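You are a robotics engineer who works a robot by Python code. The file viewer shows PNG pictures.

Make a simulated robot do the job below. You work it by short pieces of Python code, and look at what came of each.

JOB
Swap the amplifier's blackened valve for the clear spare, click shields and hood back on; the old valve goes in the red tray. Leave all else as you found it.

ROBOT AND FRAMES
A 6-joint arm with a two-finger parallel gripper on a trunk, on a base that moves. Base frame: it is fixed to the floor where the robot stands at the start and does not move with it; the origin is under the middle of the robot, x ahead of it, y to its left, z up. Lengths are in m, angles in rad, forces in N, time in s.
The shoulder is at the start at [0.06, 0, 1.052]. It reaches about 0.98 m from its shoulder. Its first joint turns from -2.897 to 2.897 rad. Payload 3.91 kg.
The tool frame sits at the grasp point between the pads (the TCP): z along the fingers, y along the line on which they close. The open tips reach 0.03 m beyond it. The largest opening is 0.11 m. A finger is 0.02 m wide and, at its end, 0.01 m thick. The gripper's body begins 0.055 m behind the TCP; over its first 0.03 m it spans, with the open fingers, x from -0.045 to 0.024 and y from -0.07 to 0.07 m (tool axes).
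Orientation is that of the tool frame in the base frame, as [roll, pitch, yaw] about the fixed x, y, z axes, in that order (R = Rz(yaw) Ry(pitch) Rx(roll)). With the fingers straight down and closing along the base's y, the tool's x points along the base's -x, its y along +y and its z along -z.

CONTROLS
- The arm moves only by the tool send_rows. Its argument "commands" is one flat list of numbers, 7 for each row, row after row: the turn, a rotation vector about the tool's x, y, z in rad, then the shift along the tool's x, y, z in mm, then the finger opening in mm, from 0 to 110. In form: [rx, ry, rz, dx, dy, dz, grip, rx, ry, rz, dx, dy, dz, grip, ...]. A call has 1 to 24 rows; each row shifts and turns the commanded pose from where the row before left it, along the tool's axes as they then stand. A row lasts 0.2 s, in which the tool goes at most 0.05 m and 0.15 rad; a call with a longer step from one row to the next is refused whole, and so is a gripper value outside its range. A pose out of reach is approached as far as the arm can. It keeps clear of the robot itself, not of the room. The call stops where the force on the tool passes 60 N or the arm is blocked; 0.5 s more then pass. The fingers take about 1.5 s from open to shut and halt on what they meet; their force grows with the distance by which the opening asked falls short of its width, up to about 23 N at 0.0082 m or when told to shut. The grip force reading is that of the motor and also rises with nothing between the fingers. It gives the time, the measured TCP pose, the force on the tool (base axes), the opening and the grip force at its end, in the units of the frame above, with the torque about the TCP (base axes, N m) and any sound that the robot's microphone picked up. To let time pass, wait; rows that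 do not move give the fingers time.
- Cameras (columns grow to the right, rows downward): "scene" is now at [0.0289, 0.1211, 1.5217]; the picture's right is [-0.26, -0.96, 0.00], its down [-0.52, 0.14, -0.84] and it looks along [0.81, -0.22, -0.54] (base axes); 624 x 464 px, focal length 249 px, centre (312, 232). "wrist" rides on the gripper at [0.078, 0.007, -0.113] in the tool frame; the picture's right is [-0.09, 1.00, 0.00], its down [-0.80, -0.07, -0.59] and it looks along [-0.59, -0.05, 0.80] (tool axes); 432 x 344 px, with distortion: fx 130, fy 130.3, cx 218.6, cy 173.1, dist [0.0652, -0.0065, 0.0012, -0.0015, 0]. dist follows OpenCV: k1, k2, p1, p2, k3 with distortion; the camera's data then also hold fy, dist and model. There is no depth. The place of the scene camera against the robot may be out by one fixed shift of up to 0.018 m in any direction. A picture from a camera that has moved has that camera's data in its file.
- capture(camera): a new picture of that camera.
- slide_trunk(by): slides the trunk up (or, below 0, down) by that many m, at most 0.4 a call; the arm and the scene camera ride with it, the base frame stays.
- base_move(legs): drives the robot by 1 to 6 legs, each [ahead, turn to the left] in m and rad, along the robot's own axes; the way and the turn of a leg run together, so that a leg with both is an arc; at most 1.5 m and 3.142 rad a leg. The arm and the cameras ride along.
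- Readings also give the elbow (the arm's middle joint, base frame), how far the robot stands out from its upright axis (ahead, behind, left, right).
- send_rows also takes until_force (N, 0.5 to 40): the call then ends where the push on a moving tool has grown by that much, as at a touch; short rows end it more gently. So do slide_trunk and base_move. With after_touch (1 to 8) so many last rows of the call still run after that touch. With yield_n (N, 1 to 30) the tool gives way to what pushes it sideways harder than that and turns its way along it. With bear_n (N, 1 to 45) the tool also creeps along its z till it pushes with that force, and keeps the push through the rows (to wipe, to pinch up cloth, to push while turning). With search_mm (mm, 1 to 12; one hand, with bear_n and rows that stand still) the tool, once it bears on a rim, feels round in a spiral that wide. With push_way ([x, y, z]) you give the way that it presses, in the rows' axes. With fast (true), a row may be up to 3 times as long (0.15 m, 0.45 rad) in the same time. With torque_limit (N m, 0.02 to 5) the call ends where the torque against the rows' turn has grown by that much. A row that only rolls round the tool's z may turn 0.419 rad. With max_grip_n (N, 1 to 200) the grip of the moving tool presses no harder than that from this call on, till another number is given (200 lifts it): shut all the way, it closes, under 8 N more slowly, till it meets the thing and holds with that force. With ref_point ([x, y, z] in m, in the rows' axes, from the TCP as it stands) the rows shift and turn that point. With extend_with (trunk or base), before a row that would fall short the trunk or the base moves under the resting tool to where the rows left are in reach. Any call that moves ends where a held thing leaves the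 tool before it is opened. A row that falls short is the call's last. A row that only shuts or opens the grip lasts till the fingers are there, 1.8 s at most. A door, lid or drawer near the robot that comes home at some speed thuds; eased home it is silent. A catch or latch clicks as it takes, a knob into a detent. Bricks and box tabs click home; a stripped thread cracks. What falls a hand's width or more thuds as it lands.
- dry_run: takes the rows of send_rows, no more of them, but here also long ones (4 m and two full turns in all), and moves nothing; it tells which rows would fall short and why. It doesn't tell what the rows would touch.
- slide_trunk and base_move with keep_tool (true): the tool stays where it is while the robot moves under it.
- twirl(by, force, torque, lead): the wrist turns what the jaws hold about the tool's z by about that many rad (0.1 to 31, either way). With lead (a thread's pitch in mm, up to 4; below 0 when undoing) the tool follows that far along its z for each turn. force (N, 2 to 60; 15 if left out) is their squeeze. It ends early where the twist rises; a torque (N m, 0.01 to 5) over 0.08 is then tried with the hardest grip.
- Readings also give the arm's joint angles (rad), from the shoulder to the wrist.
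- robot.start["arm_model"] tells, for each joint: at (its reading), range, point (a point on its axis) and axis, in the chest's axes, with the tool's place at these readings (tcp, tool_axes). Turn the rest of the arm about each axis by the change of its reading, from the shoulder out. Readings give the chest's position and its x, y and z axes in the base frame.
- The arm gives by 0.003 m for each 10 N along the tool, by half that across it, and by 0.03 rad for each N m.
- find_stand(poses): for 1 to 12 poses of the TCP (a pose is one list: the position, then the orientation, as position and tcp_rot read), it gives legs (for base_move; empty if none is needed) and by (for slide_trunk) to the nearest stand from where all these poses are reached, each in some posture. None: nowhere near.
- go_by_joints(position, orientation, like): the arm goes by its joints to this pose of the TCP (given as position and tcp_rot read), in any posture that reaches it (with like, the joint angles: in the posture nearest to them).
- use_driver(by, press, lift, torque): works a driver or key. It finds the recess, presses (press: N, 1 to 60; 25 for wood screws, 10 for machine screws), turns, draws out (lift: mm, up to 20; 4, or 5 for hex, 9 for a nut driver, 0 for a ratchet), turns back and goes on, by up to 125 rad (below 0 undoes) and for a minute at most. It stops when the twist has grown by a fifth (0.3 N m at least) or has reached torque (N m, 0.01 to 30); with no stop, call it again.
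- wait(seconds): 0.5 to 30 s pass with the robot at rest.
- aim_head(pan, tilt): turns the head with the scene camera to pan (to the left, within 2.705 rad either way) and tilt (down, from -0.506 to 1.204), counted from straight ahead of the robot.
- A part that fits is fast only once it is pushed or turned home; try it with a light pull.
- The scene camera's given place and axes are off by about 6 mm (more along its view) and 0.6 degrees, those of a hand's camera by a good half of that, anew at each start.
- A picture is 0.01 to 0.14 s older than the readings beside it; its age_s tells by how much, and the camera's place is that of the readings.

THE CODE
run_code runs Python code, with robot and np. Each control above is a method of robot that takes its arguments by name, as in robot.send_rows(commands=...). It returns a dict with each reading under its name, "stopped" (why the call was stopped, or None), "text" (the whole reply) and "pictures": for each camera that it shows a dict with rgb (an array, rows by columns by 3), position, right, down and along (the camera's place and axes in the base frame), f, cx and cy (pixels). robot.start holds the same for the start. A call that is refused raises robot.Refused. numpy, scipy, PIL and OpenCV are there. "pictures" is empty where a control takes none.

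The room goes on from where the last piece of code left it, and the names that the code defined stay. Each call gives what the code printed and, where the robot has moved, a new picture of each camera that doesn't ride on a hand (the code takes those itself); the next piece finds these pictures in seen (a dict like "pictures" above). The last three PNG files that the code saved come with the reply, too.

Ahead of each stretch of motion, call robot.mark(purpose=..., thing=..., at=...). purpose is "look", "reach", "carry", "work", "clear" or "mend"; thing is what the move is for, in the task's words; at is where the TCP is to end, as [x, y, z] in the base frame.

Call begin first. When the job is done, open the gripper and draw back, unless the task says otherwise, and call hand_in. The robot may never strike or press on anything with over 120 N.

Request:
begin()

```text
The code runs in /workdir/runs/start0.
clock: 0.0
position: [0.2759, -0.3819, 1.013]
tcp_rot: [3.141, -0.001, -3.141]
wrist_force: [0.0, -0.1, -0.3]
wrist_torque: [-0.02, 0.0, 0.0]
gripper_width: 0.1102
finger_force: 0.1
joint angles: [1.058, 0.246, 0.0, 2.035, 0.0, 0.86, -1.058]
elbow: [0.1266, -0.1189, 1.4286]
trunk travel left (down, up): [-0.477, 0.133]
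robot x, y, heading: [-0.0046, 0.0014, -0.001]
stands out: [0.331, 0.26, 0.263, 0.453]
chest position: [-0.0014, -0.0004, 1.0517]
chest axes: [[1.0, 0.0, 0.0], [0.0, 1.0, 0.0], [0.0, 0.0, 1.0]]
head pan, tilt: [-0.267, 0.572]
at 0 s; pictures: scene
```

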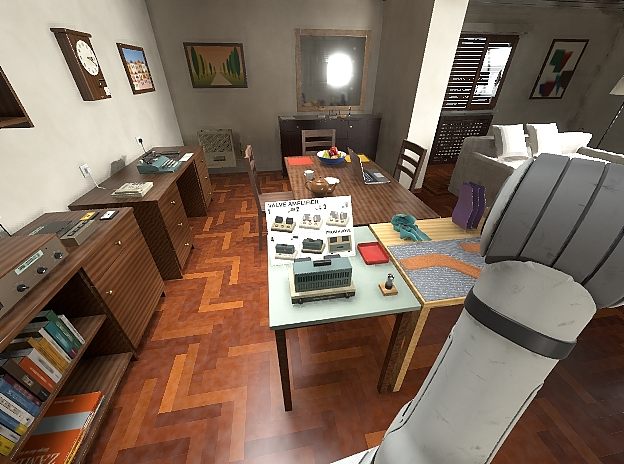

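```python
from PIL import Image
import cv2
s=robot.start
print(s.keys())
print(s['arm_model'])
p=s['pictures']['scene']
print({k:v for k,v in p.items() if k!='rgb'})
im=Image.fromarray(p['rgb'])
im.crop((250,180,430,340)).resize((1260,1120),Image.LANCZOS).save('a.png')
w=robot.capture(camera='wrist')
print({k:v for k,v in w['pictures']['wrist'].items() if k!='rgb'})
Image.fromarray(w['pictures']['wrist']['rgb']).resize((864,688),Image.LANCZOS).save('b.png')
```

```text
dict_keys(['stopped', 'text', 'clock', 'position', 'tcp_rot', 'wrist_force', 'wrist_torque', 'gripper_width', 'finger_force', 'joint angles', 'elbow', 'trunk travel left (down, up)', 'robot x, y, heading', 'stands out', 'chest position', 'chest axes', 'head pan, tilt', 'pictures', 'arm_model'])
{'at': [1.05837, 0.24539, 0.0, 2.03505, -0.00017, 0.86115, -1.05837], 'range': [[-2.86234, 2.86234], [-1.46608, 2.05949], [0.0, 0.0], [0.03491, 2.56563], [-2.86234, 2.86234], [-2.00713, 2.00713], [-3.00197, 3.00197]], 'point': [[0.06, 0.0, -0.1598], [0.06, 0.0, 0.0002], [0.0743, -0.0254, 0.1166], [0.1256, -0.1166, 0.379], [0.1817, -0.2164, 0.3305], [0.2753, -0.3827, 0.1666], [0.2753, -0.3827, 0.0966]], 'axis': [[0.0, 0.0, -1.0], [0.8716, 0.4903, 0.0], [0.0, 0.0, 0.0], [0.8716, 0.4903, 0.0], [0.3719, -0.6611, -0.6516], [0.8715, 0.4903, -0.0001], [-0.0001, 0.0, -1.0]], 'slides': [False, False, False, False, False, False, False], 'tcp': [0.2752, -0.3827, -0.0384], 'tool_axes': [[-1.0, 0.0, 0.0001], [0.0, 1.0, 0.0], [-0.0001, 0.0, -1.0]]}
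{'position': array([0.0289, 0.1211, 1.5217]), 'right': array([-0.2642, -0.9645,  0.    ]), 'down': array([-0.5219,  0.143 , -0.8409]), 'along': array([ 0.8111, -0.2222, -0.5411]), 'f': 249.0, 'cx': 312.0, 'cy': 232.0, 'age_s': 0.016}
{'position': array([ 0.1967, -0.3743,  1.1261]), 'right': array([ 8.680e-02,  9.962e-01, -1.000e-04]), 'down': array([ 0.8012, -0.0698,  0.5944]), 'along': array([ 0.592 , -0.0516, -0.8042]), 'f': 130.0, 'cx': 218.6, 'cy': 173.1, 'fy': 130.3, 'dist': array([ 0.0652, -0.0065,  0.0012, -0.0015,  0.    ]), 'model': 'radial', 'age_s': 0.026}
at 0 s; pictures: a.png, b.png
```

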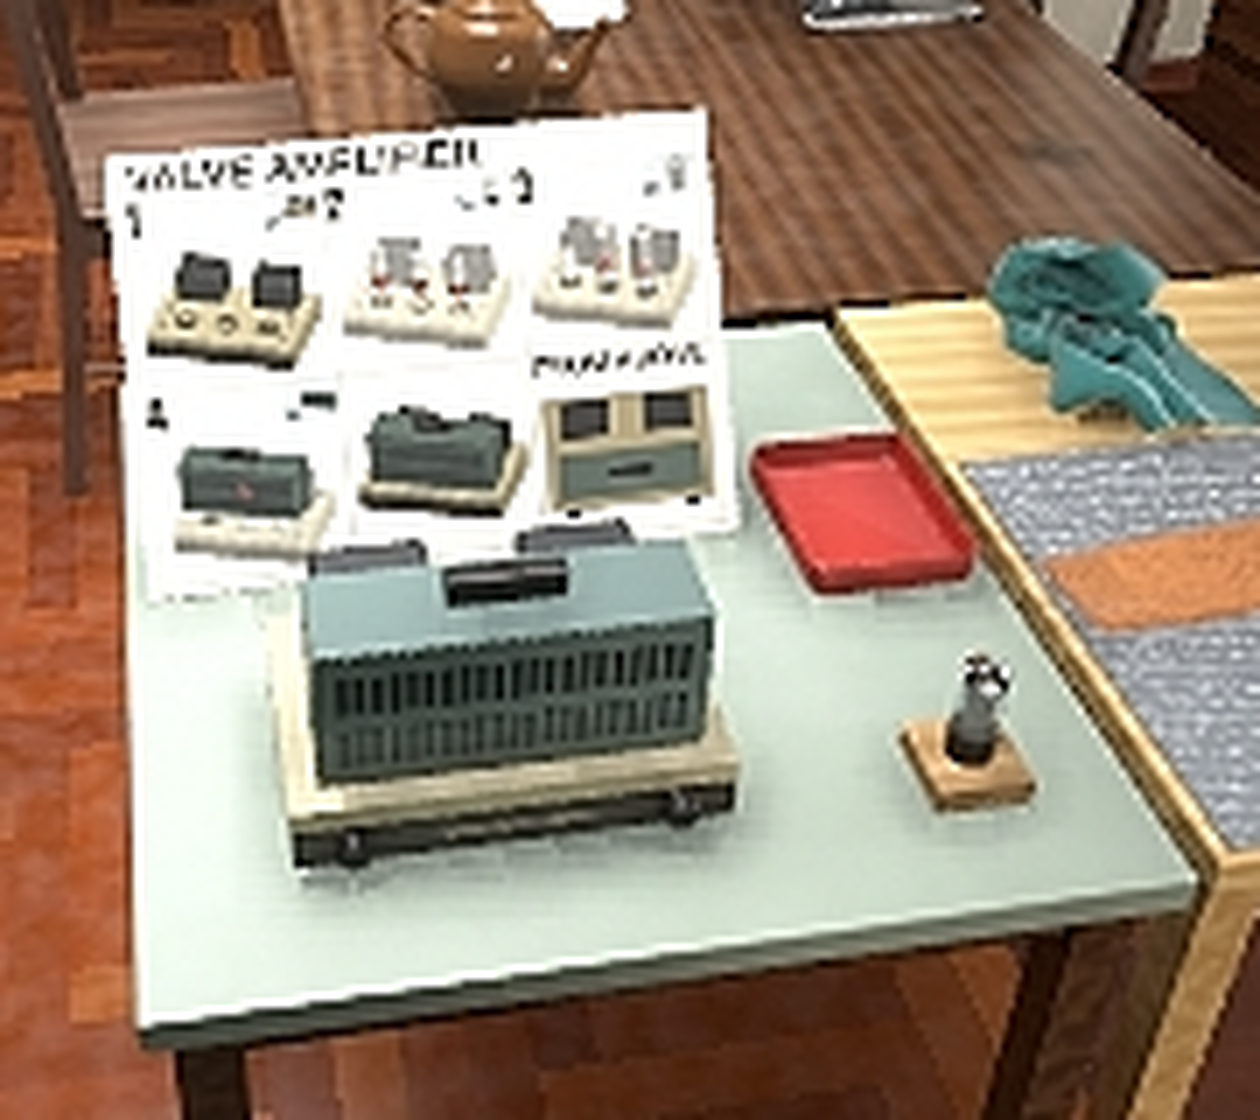

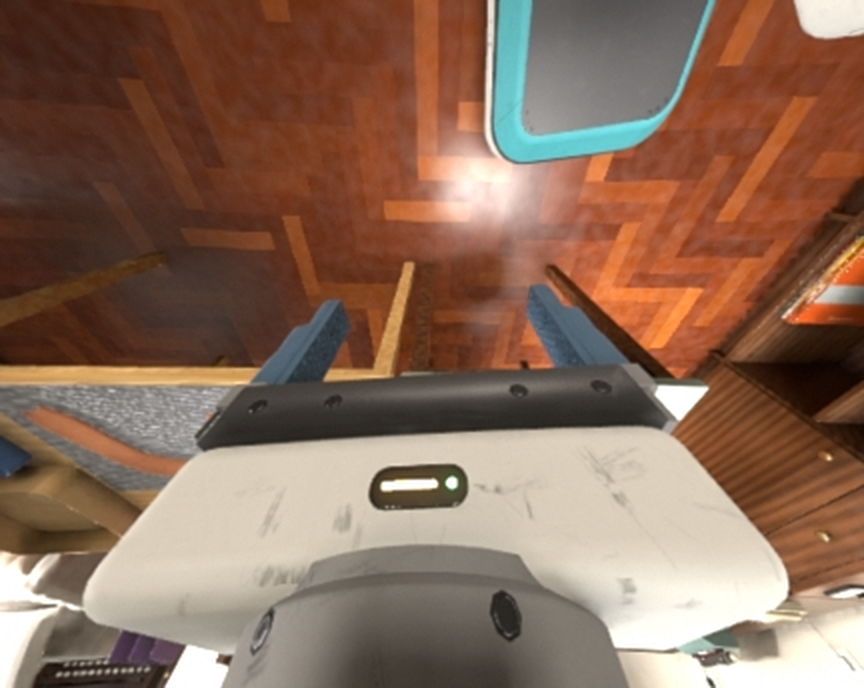

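```python
from scipy.spatial.transform import Rotation as Rot
def ray(p,u,v):
    if 'dist' in p:
        K=np.array([[p['f'],0,p['cx']],[0,p['fy'],p['cy']],[0,0,1.]])
        x,y=cv2.undistortPointsIter(np.array([[[u,v]]],float),K,np.array(p['dist']),None,None,(cv2.TERM_CRITERIA_COUNT|cv2.TERM_CRITERIA_EPS,100,1e-9))[0,0]
    else:
        x,y=(u-p['cx'])/p['f'],(v-p['cy'])/p['f']
    d=x*p['right']+y*p['down']+p['along']
    return np.array(p['position']),d/np.linalg.norm(d)
def onz(p,u,v,z):
    o,d=ray(p,u,v); return o+d*(z-o[2])/d[2]
def proj(p,X):
    X=np.atleast_2d(X)-p['position']
    c=np.stack([X@p['right'],X@p['down'],X@p['along']],1)
    if 'dist' in p:
        K=np.array([[p['f'],0,p['cx']],[0,p['fy'],p['cy']],[0,0,1.]])
        return cv2.projectPoints(c,np.zeros(3),np.zeros(3),K,np.array(p['dist']))[0][:,0]
    return np.stack([p['cx']+p['f']*c[:,0]/c[:,2],p['cy']+p['f']*c[:,1]/c[:,2]],1)
def tri(*obs):
    A=np.zeros((3,3));b=np.zeros(3)
    rs=[ray(*o) for o in obs]
    for o,d in rs:
        M=np.eye(3)-np.outer(d,d);A+=M;b+=M@o
    X=np.linalg.solve(A,b)
    return X,[np.linalg.norm(np.cross(X-o,d)) for o,d in rs]
from PIL import ImageDraw
def zoom(p,box,name,k=None,grid=10,pts=None):
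    x0,y0,x1,y1=box
    if k is None: k=max(1,int(min(1300/(x1-x0),1100/(y1-y0))))
    rgb=p['rgb'] if isinstance(p,dict) else p
    im=Image.fromarray(rgb).crop(box).resize(((x1-x0)*k,(y1-y0)*k),Image.BICUBIC)
    d=ImageDraw.Draw(im)
    if grid:
        for x in range((x0//grid+1)*grid,x1,grid):
            X=(x-x0+.5)*k; d.line([X,0,X,8],fill=(255,255,0)); d.text((X+2,8),str(x),fill=(255,0,255))
            for y in range((y0//grid+1)*grid,y1,grid):
                Y=(y-y0+.5)*k; d.rectangle([X-.5,Y-.5,X+.5,Y+.5],fill=(255,0,255))
        for y in range((y0//grid+1)*grid,y1,grid):
            Y=(y-y0+.5)*k; d.line([0,Y,8,Y],fill=(255,255,0)); d.text((10,Y-5),str(y),fill=(255,0,255))
    if pts is not None:
        for u,v in pts:
            X=(u-x0+.5)*k;Y=(v-y0+.5)*k; d.ellipse([X-2,Y-2,X+2,Y+2],fill=(0,255,0))
    im.save(name)
np.set_printoptions(precision=4,suppress=True)
p0=s['pictures']['scene']
print(onz(p0,288,411,0),onz(p0,385,393,0))
for z in (.7,.72,.75,.78):
    print(z,[onz(p0,u,v,z) for u,v in [(269.5,326.5),(420,305.5),(368,226)]])
```

```text
[0.6418 0.086  0.    ] [ 0.5846 -0.4575  0.    ]
0.7 [array([0.6575, 0.1179, 0.7   ]), array([ 0.5936, -0.5018,  0.7   ]), array([ 1.2346, -0.5771,  0.7   ])]
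0.72 [array([0.6422, 0.118 , 0.72  ]), array([ 0.5799, -0.4866,  0.72  ]), array([ 1.2053, -0.5601,  0.72  ])]
0.75 [array([0.6193, 0.1181, 0.75  ]), array([ 0.5592, -0.4639,  0.75  ]), array([ 1.1613, -0.5346,  0.75  ])]
0.78 [array([0.5963, 0.1183, 0.78  ]), array([ 0.5386, -0.4411,  0.78  ]), array([ 1.1172, -0.5091,  0.78  ])]
at 0 s; pictures: none, as the robot has not moved
```

```python
def c(u,v): return 250+u/7-.5,180+v/7-.5
for n,(u,v,z) in dict(ampFL=(297,872,.755),ampFR=(737,815,.755),trayFL=(815,590,.75),trayFR=(972,575,.75),trayBL=(752,447,.77),trayBR=(897,433,.77),spareFL=(937,812,.75),spareFR=(1035,800,.75),spare=(970,750,.77),cardL=(150,605,.75),cardR=(738,530,.75)).items():
    print(n,onz(p0,*c(u,v),z))
for z in (.86,.88,.9,.92):
    print(z,[onz(p0,*c(u,v),z) for u,v in [(312,660),(712,612),(305,578),(688,540)]])
for z in (.79,.8,.81):
    print(z,[onz(p0,*c(u,v),z) for u,v in [(322,785),(702,738)]])
```

```text
ampFL [0.6948 0.0204 0.755 ]
ampFR [ 0.6687 -0.2346  0.755 ]
trayFL [ 0.8468 -0.3702  0.75  ]
trayFR [ 0.8328 -0.4818  0.75  ]
trayBL [ 0.9884 -0.3845  0.77  ]
trayBR [ 0.9764 -0.4972  0.77  ]
spareFL [ 0.6441 -0.3509  0.75  ]
spareFR [ 0.6372 -0.4114  0.75  ]
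spare [ 0.6669 -0.3818  0.77  ]
cardL [0.9511 0.0698 0.75  ]
cardR [ 0.9219 -0.3462  0.75  ]
0.86 [array([ 0.7491, -0.0038,  0.86  ]), array([ 0.728 , -0.2344,  0.86  ]), array([ 0.8198, -0.0144,  0.86  ]), array([ 0.7936, -0.2463,  0.86  ])]
0.88 [array([ 0.7273, -0.    ,  0.88  ]), array([ 0.7068, -0.2236,  0.88  ]), array([ 0.7959, -0.0103,  0.88  ]), array([ 0.7705, -0.2352,  0.88  ])]
0.9 [array([0.7056, 0.0038, 0.9   ]), array([ 0.6857, -0.2129,  0.9   ]), array([ 0.772 , -0.0062,  0.9   ]), array([ 0.7473, -0.2241,  0.9   ])]
0.92 [array([0.6838, 0.0075, 0.92  ]), array([ 0.6646, -0.2021,  0.92  ]), array([ 0.7481, -0.0021,  0.92  ]), array([ 0.7242, -0.213 ,  0.92  ])]
0.79 [array([ 0.7222, -0.0011,  0.79  ]), array([ 0.6998, -0.2226,  0.79  ])]
0.8 [array([0.7128, 0.0005, 0.8   ]), array([ 0.6907, -0.2179,  0.8   ])]
0.81 [array([0.7033, 0.0022, 0.81  ]), array([ 0.6815, -0.2132,  0.81  ])]
at 0 s; pictures: none, as the robot has not moved
```

```python
pw=w['pictures']['wrist']
for z in (.1,.2,.3):
    print(z,[onz(pw,u/2,v/2,z) for u,v in [(487,10),(487,140),(510,163),(640,145),(690,85),(715,5)]])
print(onz(pw,549/2,268/2,0),onz(pw,424/2,264/2,0))
print(robot.find_stand(poses=[[0.74,0.0,0.85,np.pi,0,np.pi-.1],[0.74,-0.11,1.03,np.pi,0,np.pi-.1],[0.91,-0.43,0.82,np.pi,0,np.pi-.1],[0.667,-0.38,0.82,np.pi,0,np.pi-.1]]))
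```

```text
0.1 [array([-0.0417, -0.2315,  0.1   ]), array([ 0.1929, -0.2219,  0.1   ]), array([ 0.255 , -0.1475,  0.1   ]), array([0.2554, 0.2345, 0.1   ]), array([0.1427, 0.3134, 0.1   ]), array([0.0124, 0.3016, 0.1   ])]
0.2 [array([-0.0185, -0.2454,  0.2   ]), array([ 0.1933, -0.2368,  0.2   ]), array([ 0.2493, -0.1696,  0.2   ]), array([0.2497, 0.1752, 0.2   ]), array([0.1479, 0.2464, 0.2   ]), array([0.0303, 0.2357, 0.2   ])]
0.3 [array([ 0.0048, -0.2593,  0.3   ]), array([ 0.1936, -0.2516,  0.3   ]), array([ 0.2437, -0.1917,  0.3   ]), array([0.244 , 0.1158, 0.3   ]), array([0.1532, 0.1793, 0.3   ]), array([0.0483, 0.1698, 0.3   ])]
[0.6467 0.0755 0.    ] [ 0.579 -0.465  0.   ]
{'stopped': None, 'text': 'legs: [[0.0, -0.464], [0.3354, 0.0], [0.0, 0.464]]\nby: 0.0', 'legs': [[0.0, -0.464], [0.3354, 0.0], [0.0, 0.464]], 'by': 0.0, 'pictures': {}}
at 0 s; pictures: scene
```

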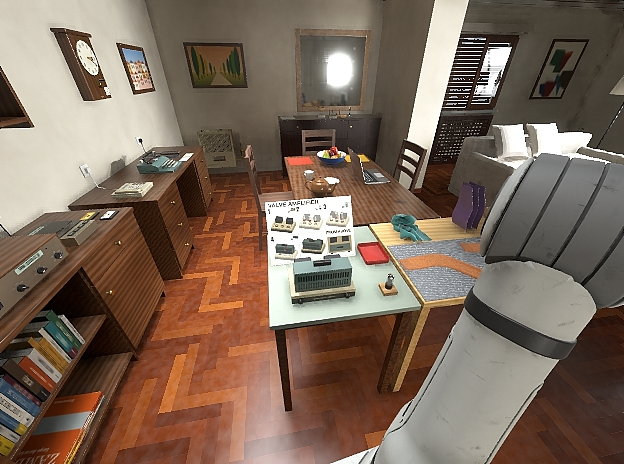

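```python
robot.mark(purpose="reach",thing="amplifier",at=[0.32,-0.55,1.013])
r=robot.base_move(legs=[[0.295,-0.55]])
print(r['text'])
```

```text
clock: 3.0
position: [0.3169, -0.5383, 1.0137]
tcp_rot: [3.141, 0.001, 2.583]
wrist_force: [-0.3, -0.5, 0.3]
wrist_torque: [0.01, 0.04, 0.03]
gripper_width: 0.1102
finger_force: 0.1
joint angles: [1.059, 0.246, 0.0, 2.035, 0.0, 0.86, -1.058]
elbow: [0.3323, -0.233, 1.4279]
trunk travel left (down, up): [-0.477, 0.133]
robot x, y, heading: [0.2858, -0.0668, -0.556]
stands out: [0.331, 0.26, 0.263, 0.453]
chest position: [0.2863, -0.0674, 1.0528]
chest axes: [[0.8485, -0.5292, -0.0002], [0.5292, 0.8485, 0.0001], [0.0001, -0.0002, 1.0]]
head pan, tilt: [-0.267, 0.572]
at 3 s; pictures: scene
```

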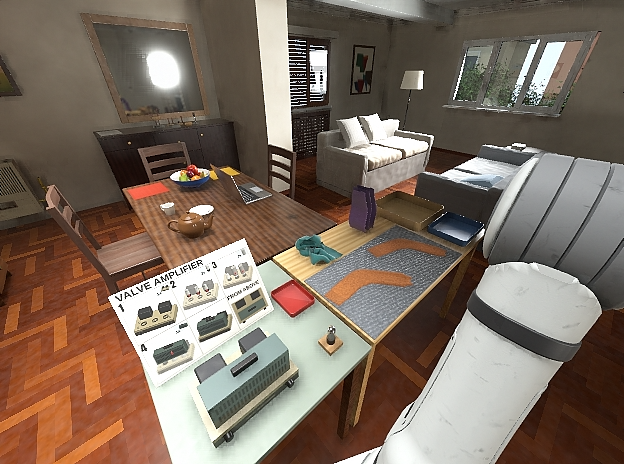

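```python
p1=seen['scene']; print(p1['position'])
robot.mark(purpose="look",thing="amplifier",at=[0.317,-0.538,1.013])
r=robot.slide_trunk(by=-0.2,keep_tool=True)
r=robot.aim_head(pan=0.2,tilt=0.62)
print(r['text'])
def cap(cam,n=4):
    ps=[robot.capture(camera=cam)['pictures'][cam] for i in range(n)]
    p=dict(ps[-1]); p['rgb']=np.mean([q['rgb'].astype(float) for q in ps],0).round().astype(np.uint8)
    return p
p2=cap('scene'); print(p2['position'])
zoom(p2,(170,170,400,300),'a.png',grid=0,k=6)
zoom(p2,(150,250,500,464),'b.png',grid=20,k=4)
```

```text
[0.3745 0.0198 1.5217]
clock: 7.7
position: [0.3165, -0.5377, 1.0138]
tcp_rot: [3.141, 0.001, 2.583]
wrist_force: [0.0, -0.1, -0.3]
wrist_torque: [0.0, 0.01, 0.01]
gripper_width: 0.1102
finger_force: 0.0
joint angles: [1.058, 0.077, 0.0, 1.677, 0.0, 1.388, -1.058]
elbow: [0.3324, -0.1692, 1.2514]
trunk travel left (down, up): [-0.277, 0.333]
robot x, y, heading: [0.2858, -0.0669, -0.554]
stands out: [0.328, 0.26, 0.263, 0.453]
chest position: [0.2857, -0.0669, 0.8529]
chest axes: [[0.849, -0.5285, 0.0], [0.5285, 0.849, 0.0], [0.0, 0.0, 1.0]]
head pan, tilt: [0.199, 0.618]
[0.4005 0.0627 1.3178]
at 8 s; pictures: scene, a.png, b.png
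```

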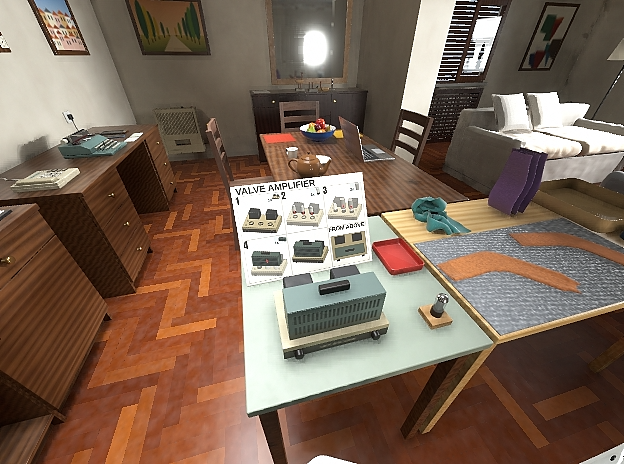

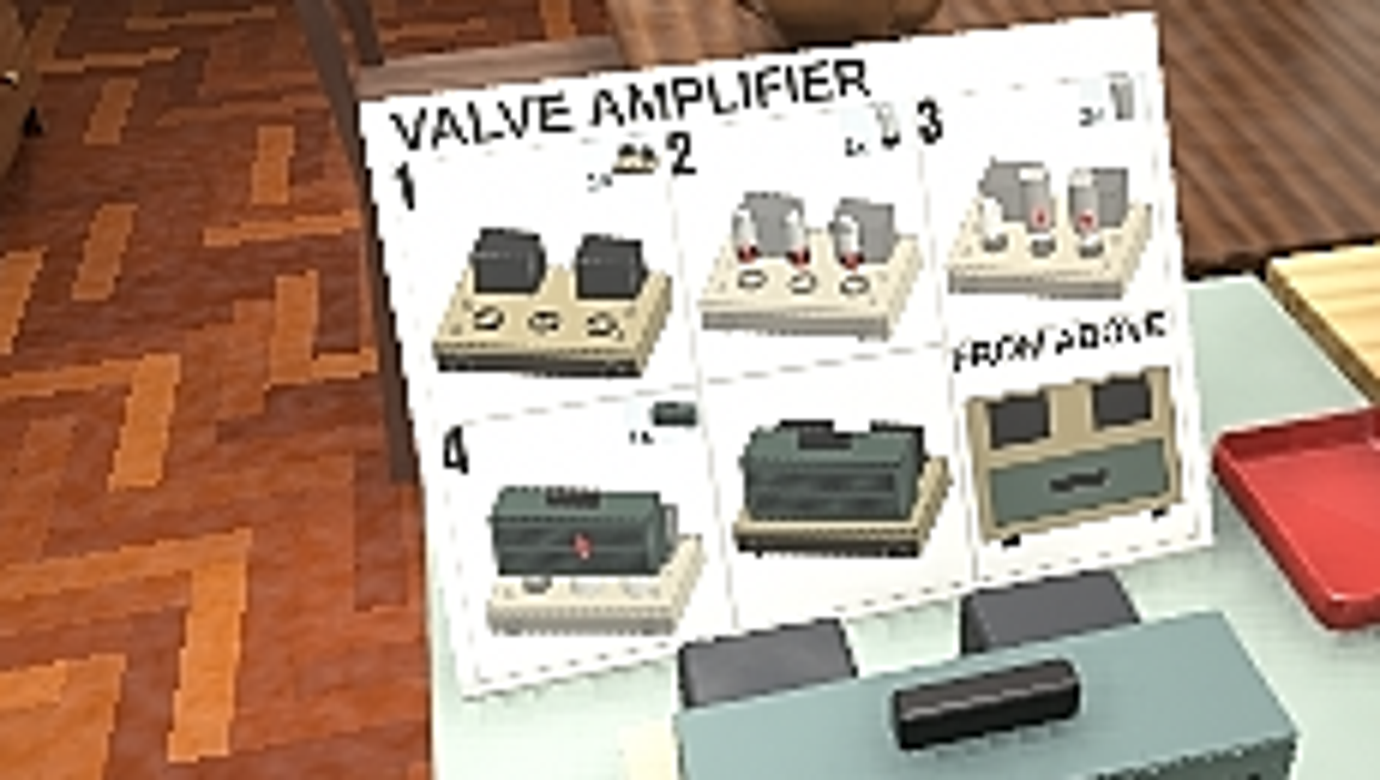

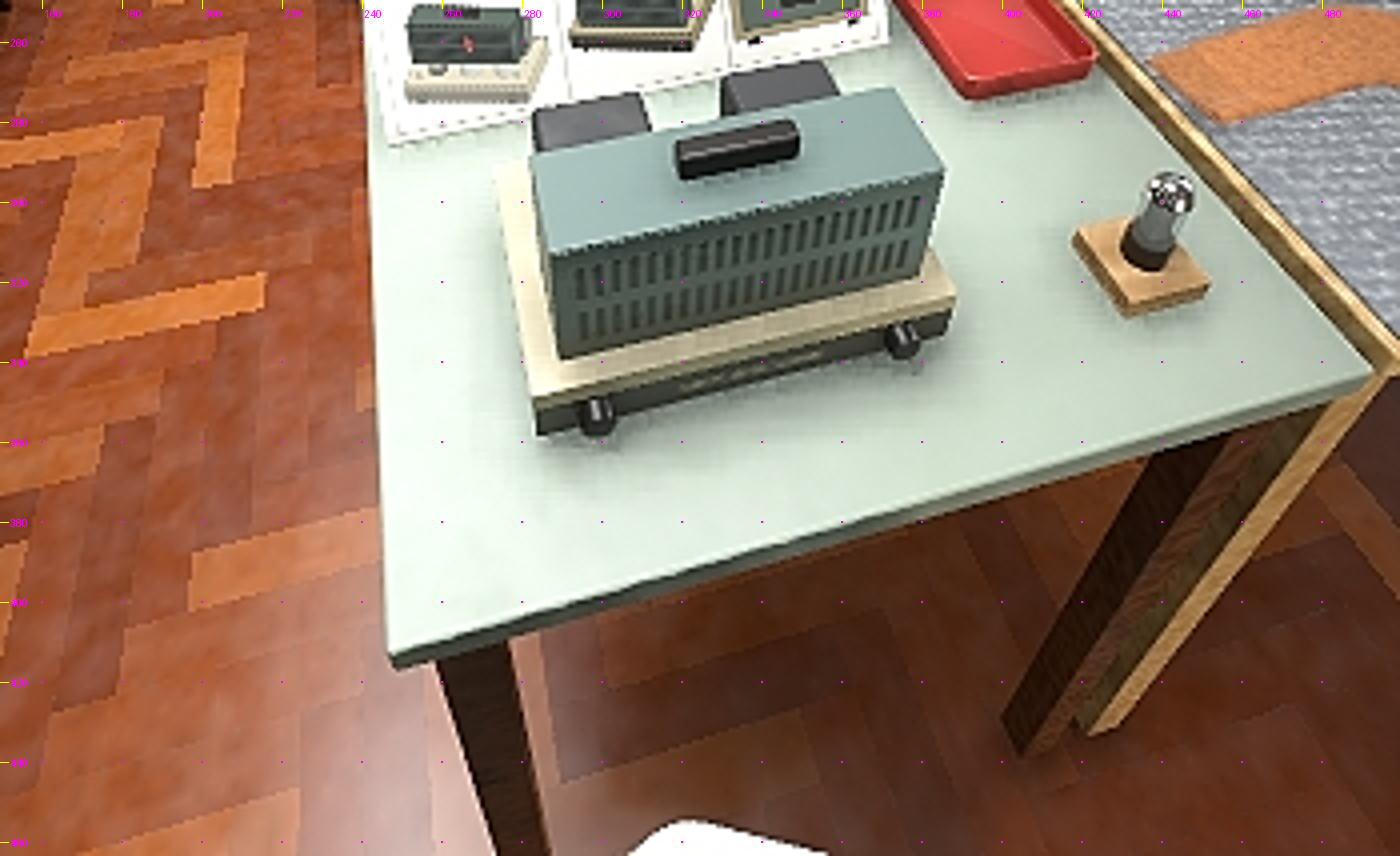

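```python
zoom(p0,(280,245,410,315),'a.png',k=10)
zoom(p1,(180,315,350,455),'b.png',k=8)
zoom(p2,(270,260,400,365),'c.png',k=10)
```

```text
at 8 s; pictures: a.png, b.png, c.png
```

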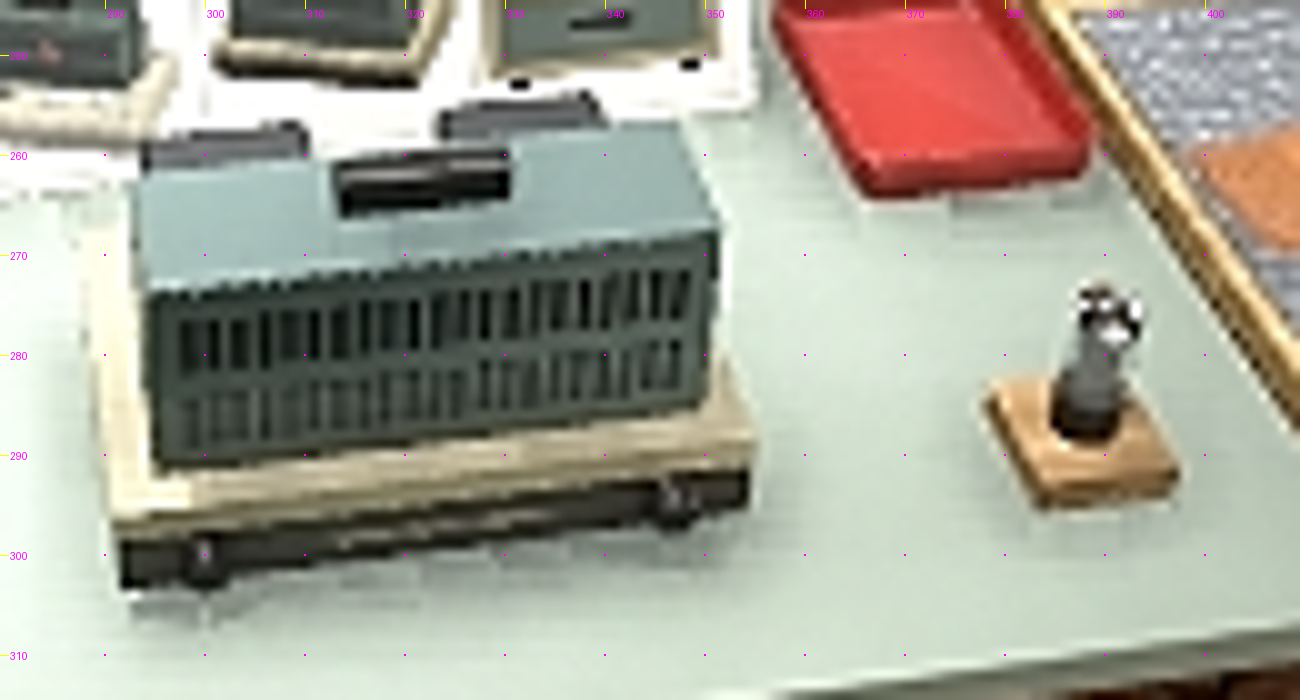

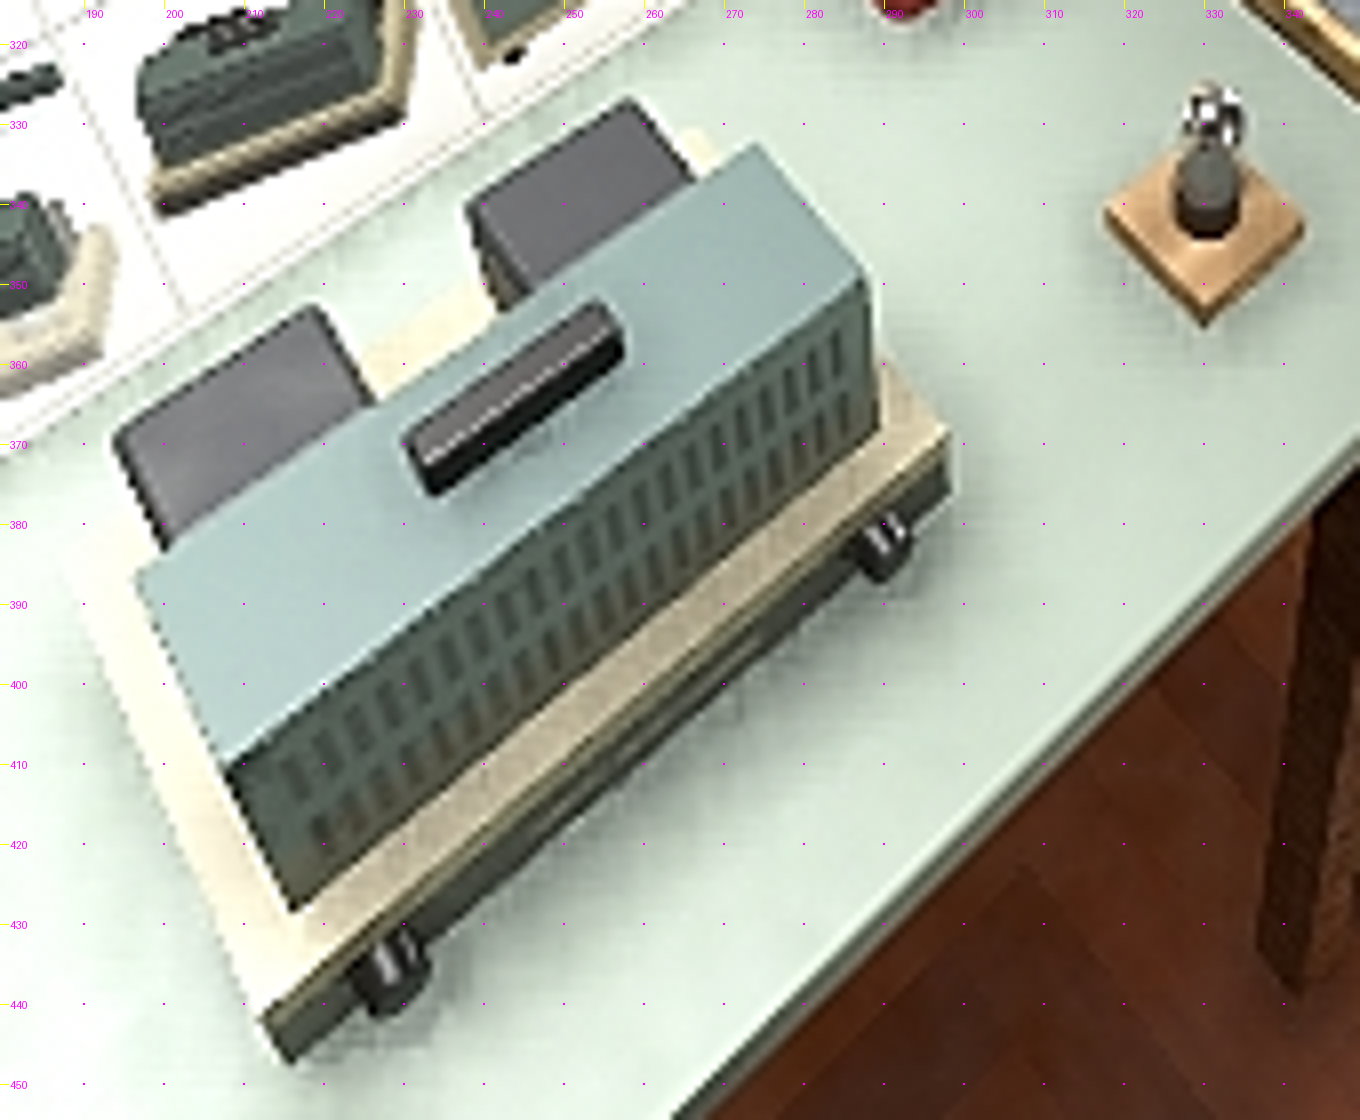

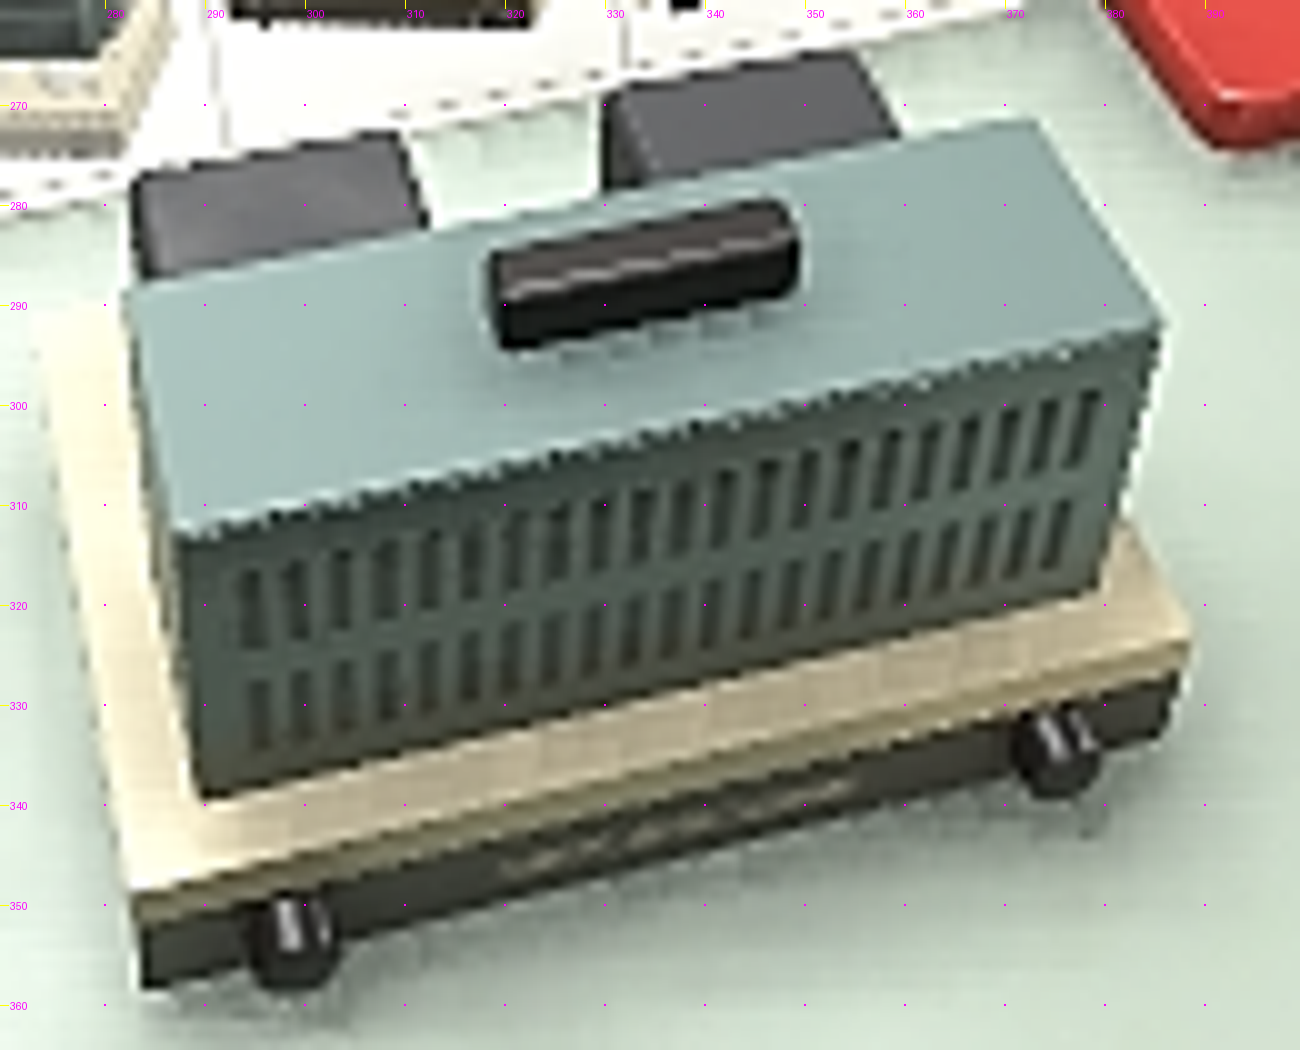

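```python
def Z(p,x0,y0,k): return lambda u,v:(p,x0+u/k-.5,y0+v/k-.5)
A=Z(p0,280,245,10);B=Z(p1,180,315,8);C=Z(p2,270,260,10)
pts=dict(hFL=[A(143,292),B(223,768),C(172,535)],hFR=[A(720,228),B(868,272),C(1165,322)],hBL=[A(130,180),B(135,575),C(122,290)],hBR=[A(682,120),B(756,142),C(1035,117)],
 botFL=[A(153,475),B(290,915),C(197,800)],botFR=[A(703,408),B(882,428),C(1100,588)],chFL=[A(112,520),B(260,1015),C(130,892)],chFR=[A(758,440),B(950,428),C(1190,637)],
 barL=[A(335,170),B(412,450),C(492,273)],barR=[A(508,158),B(608,314),C(790,215)])
for n,o in pts.items(): print(n,*tri(*o),tri(o[0],o[2])[0],tri(o[1],o[2])[0])
D=Z(p2,150,250,4)
print('spare',tri(A(1110,305),B(1213,105),D(1172,185)),tri(A(1040,510),B(1203,328),D(1128,317)),tri(A(1180,470),B(1306,225),D(1211,283)))
print('table',tri((p0,269.3,326.5),D(388,655)),tri((p0,420.5,305),D(1372,370)))
```

```text
hFL [ 0.7169 -0.0014  0.8884] [np.float64(0.004199187727934556), np.float64(0.00530735338866901), np.float64(0.0011838575320204223)] [0.713  0.002  0.8938] [ 0.723  -0.0043  0.8775]
hFR [ 0.6925 -0.2223  0.8906] [np.float64(0.004125533268771335), np.float64(0.005127813301925991), np.float64(0.001067861849426121)] [ 0.6871 -0.2155  0.8973] [ 0.7019 -0.2331  0.8737]
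hBL [ 0.7856 -0.0093  0.8858] [np.float64(0.0031282973712038714), np.float64(0.00473124613704065), np.float64(0.001604555371337621)] [ 0.7847 -0.0068  0.8877] [ 0.7879 -0.0112  0.882 ]
hBR [ 0.7605 -0.232   0.8881] [np.float64(0.001887750453959379), np.float64(0.003179434870014806), np.float64(0.0015992905182255499)] [ 0.7576 -0.2283  0.8915] [ 0.7681 -0.2388  0.8766]
botFL [ 0.7162 -0.0008  0.7936] [np.float64(0.003587890628806668), np.float64(0.004285066416066875), np.float64(0.0007289702528742308)] [0.7143 0.0017 0.7971] [ 0.7225 -0.0035  0.7807]
botFR [ 0.6915 -0.2223  0.7959] [np.float64(0.0033100040294889535), np.float64(0.004432149602434133), np.float64(0.0011870600731309433)] [ 0.6883 -0.2174  0.801 ] [ 0.7011 -0.2328  0.7754]
chFL [0.704  0.0181 0.7867] [np.float64(0.003790263258811561), np.float64(0.004924107430253833), np.float64(0.0011399726060874872)] [0.7039 0.0206 0.7881] [0.7086 0.0159 0.7764]
chFR [ 0.6778 -0.2417  0.7857] [np.float64(0.0036320458774621637), np.float64(0.00552008208746662), np.float64(0.0020681104980369955)] [ 0.6746 -0.236   0.7911] [ 0.6908 -0.2571  0.756 ]
barL [ 0.743  -0.082   0.9086] [np.float64(0.0034501169199189054), np.float64(0.004804824104435666), np.float64(0.001531159621977583)] [ 0.7356 -0.0769  0.9168] [ 0.7514 -0.0869  0.8957]
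barR [ 0.7358 -0.1499  0.9069] [np.float64(0.003637797582713028), np.float64(0.0042774668125571454), np.float64(0.0008541061926593299)] [ 0.732  -0.1457  0.9115] [ 0.7404 -0.1545  0.8999]
spare (array([ 0.6769, -0.3927,  0.8238]), [np.float64(0.003452819091794672), np.float64(0.004771947081049925), np.float64(0.001346474481954349)]) (array([ 0.6463, -0.3563,  0.7464]), [np.float64(0.0025401458327465477), np.float64(0.0031329134255042514), np.float64(0.0008262903244982856)]) (array([ 0.6395, -0.4136,  0.7606]), [np.float64(0.0020356293360042836), np.float64(0.0033819388839534444), np.float64(0.0014488391283934599)])
table (array([0.6284, 0.1177, 0.7378]), [np.float64(0.0011048337314774521), np.float64(0.0011048337314773808)]) (array([ 0.566 , -0.473 ,  0.7424]), [np.float64(0.00011641429248489423), np.float64(0.00011641429248464366)])
at 8 s; pictures: none, as the robot has not moved
```

```python
from scipy.interpolate import CubicSpline
from scipy.spatial.transform import Slerp
def Rd(yaw): return Rot.from_euler('xyz',[np.pi,0,yaw])
ST=dict(p=np.array(r['position']),R=Rot.from_euler('xyz',r['tcp_rot']),g=110.,r=r)
def brief(r):
    print('stop:',r['stopped'],'| pos',r['position'],'rot',r['tcp_rot'],'F',r['wrist_force'],'T',r['wrist_torque'],'w',r['gripper_width'],'ff',r['finger_force'])
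    std=('clock','position','tcp_rot','wrist_force','wrist_torque','gripper_width','finger_force','joint angles','elbow','trunk travel','robot x','stands out','chest','head pan')
    for l in r['text'].split('\n'):
        if not l.startswith(std): print('   >>',l)
def sync(r=None):
    r=r or ST['r']; ST['p']=np.array(r['position']); ST['R']=Rot.from_euler('xyz',r['tcp_rot'])
def rows_for(poses):
    p,R=ST['p'],ST['R'];out=[]
    for q,Q,g in poses:
        out+=list((R.inv()*Q).as_rotvec())+list(R.inv().apply(np.array(q)-p)*1000)+[g]
        p,R=np.array(q),Q
    return [float(x) for x in out]
def send(poses,**kw):
    r=robot.send_rows(commands=rows_for(poses),**kw)
    ST['r']=r; ST['g']=poses[-1][2]
    if r['stopped']: sync(r)
    else: ST['p'],ST['R']=np.array(poses[-1][0],float),poses[-1][1]
    brief(r); print('   cmd-meas mm',(ST['p']-r['position'])*1000,'rot',(ST['R']*Rot.from_euler('xyz',r['tcp_rot']).inv()).as_rotvec())
    return r
def plan(wps,R=None,g=None,step=0.04,rstep=0.135,rad=0.04,rspan=(0,1),gspan=(0,1)):
    P=[ST['p']]+[np.array(w,float) for w in wps]
    D=[P[0]]
    for i in range(1,len(P)-1):
        a,b,c_=P[i-1],P[i],P[i+1]
        la,lc=np.linalg.norm(a-b),np.linalg.norm(c_-b)
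        s0=b+(a-b)/la*min(rad,la/2); s1=b+(c_-b)/lc*min(rad,lc/2)
        D+=[(1-t)**2*s0+2*t*(1-t)*b+t*t*s1 for t in np.linspace(0,1,15)]
    D=np.array(D+[P[-1]]); S=np.r_[0,np.cumsum(np.linalg.norm(np.diff(D,axis=0),axis=1))]
    R=ST['R'] if R is None else R; g=ST['g'] if g is None else g
    rv=(ST['R'].inv()*R).as_rotvec(); ang=np.linalg.norm(rv)
    for n in range(1,25):
        w=np.minimum(1,np.minimum(np.arange(1,n+1),np.arange(n,0,-1))/2.5); w/=w.sum()
        if w.max()*S[-1]<=step and w.max()*ang/(rspan[1]-rspan[0])<=rstep: break
    out=[]
    for t in np.cumsum(w):
        q=np.array([np.interp(t*S[-1],S,D[:,k]) for k in range(3)])
        tr=np.clip((t-rspan[0])/(rspan[1]-rspan[0]),0,1); tg=np.clip((t-gspan[0])/(gspan[1]-gspan[0]),0,1)
        out.append((q,ST['R']*Rot.from_rotvec(rv*tr),ST['g']+(g-ST['g'])*tg))
    return out
PK=('R','g','step','rstep','rad','rspan','gspan')
def go(wps,**kw):
    return send(plan(wps,**{k:v for k,v in kw.items() if k in PK}),**{k:v for k,v in kw.items() if k not in PK})
def grip(g,**kw): return send([(ST['p'],ST['R'],g)],**kw)
def wcap(n=4):
    p=cap('wrist',n); p['tcp']=np.array(ST['r']['position']); p['rot']=np.array(ST['r']['tcp_rot']); p['w']=ST['r']['gripper_width']; return p
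robot.mark(purpose="reach",thing="hood",at=[0.742,-0.118,0.918])
r=go([[0.53,-0.47,1.0],[0.65,-0.32,0.99]],R=Rd(4.1),g=65,rad=0.15)
w1=wcap(); zoom(w1,(0,0,432,344),'a.png',k=3,grid=20)
```

```text
stop: None | pos [0.6499, -0.3206, 0.9888] rot [3.138, -0.004, -2.183] F [-0.2, -0.1, -1.1] T [0.02, -0.06, 0.0] w 0.0636 ff 0.1
   >> joints allow a turn about the tool's z of: [4.538, -1.396]
   cmd-meas mm [0.1 0.6 1.2] rot [ 0.0012 -0.0052 -0.0002]
at 11 s; pictures: scene, a.png
```

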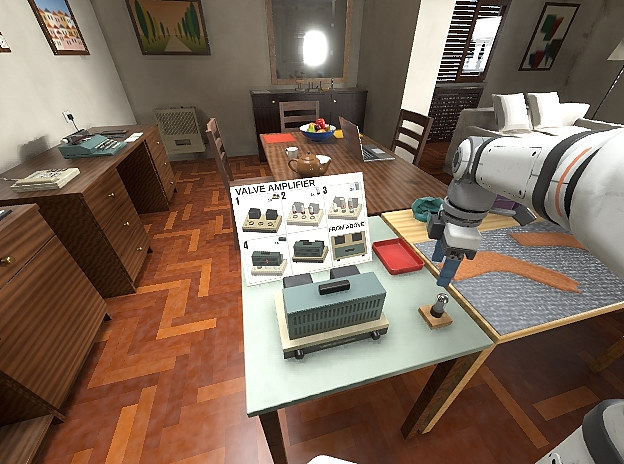

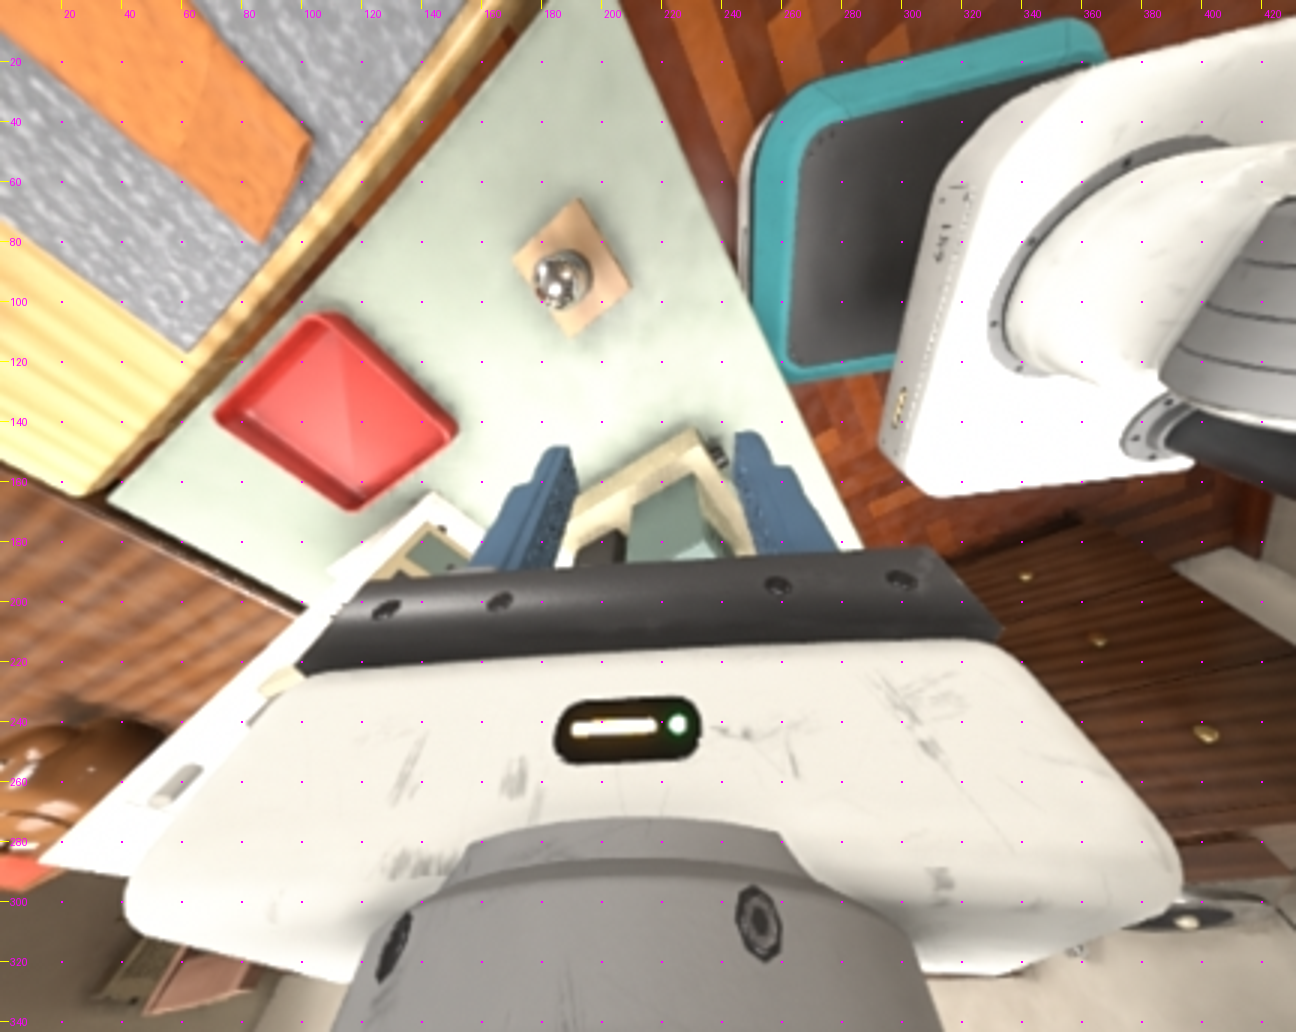

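```python
s1=seen['scene']
YA=-np.pi/2-0.11
r=go([[0.742,-0.118,0.965]],R=Rd(YA),g=42)
w2=wcap(); s2=cap('scene'); zoom(w2,(0,0,432,344),'a.png',k=3,grid=20); zoom(w2,(150,40,290,195),'b.png',k=7)
zoom(s2,(270,220,400,365),'c.png',k=7)
```

```text
stop: None | pos [0.7425, -0.1188, 0.9628] rot [3.141, -0.002, -1.678] F [-0.4, 0.8, 0.5] T [0.0, -0.02, -0.05] w 0.0417 ff 0.0
   >> joints allow a turn about the tool's z of: [4.363, -1.396]
   cmd-meas mm [-0.5  0.8  2.2] rot [ 0.0019 -0.0008 -0.0028]
at 13 s; pictures: scene, a.png, b.png, c.png
```

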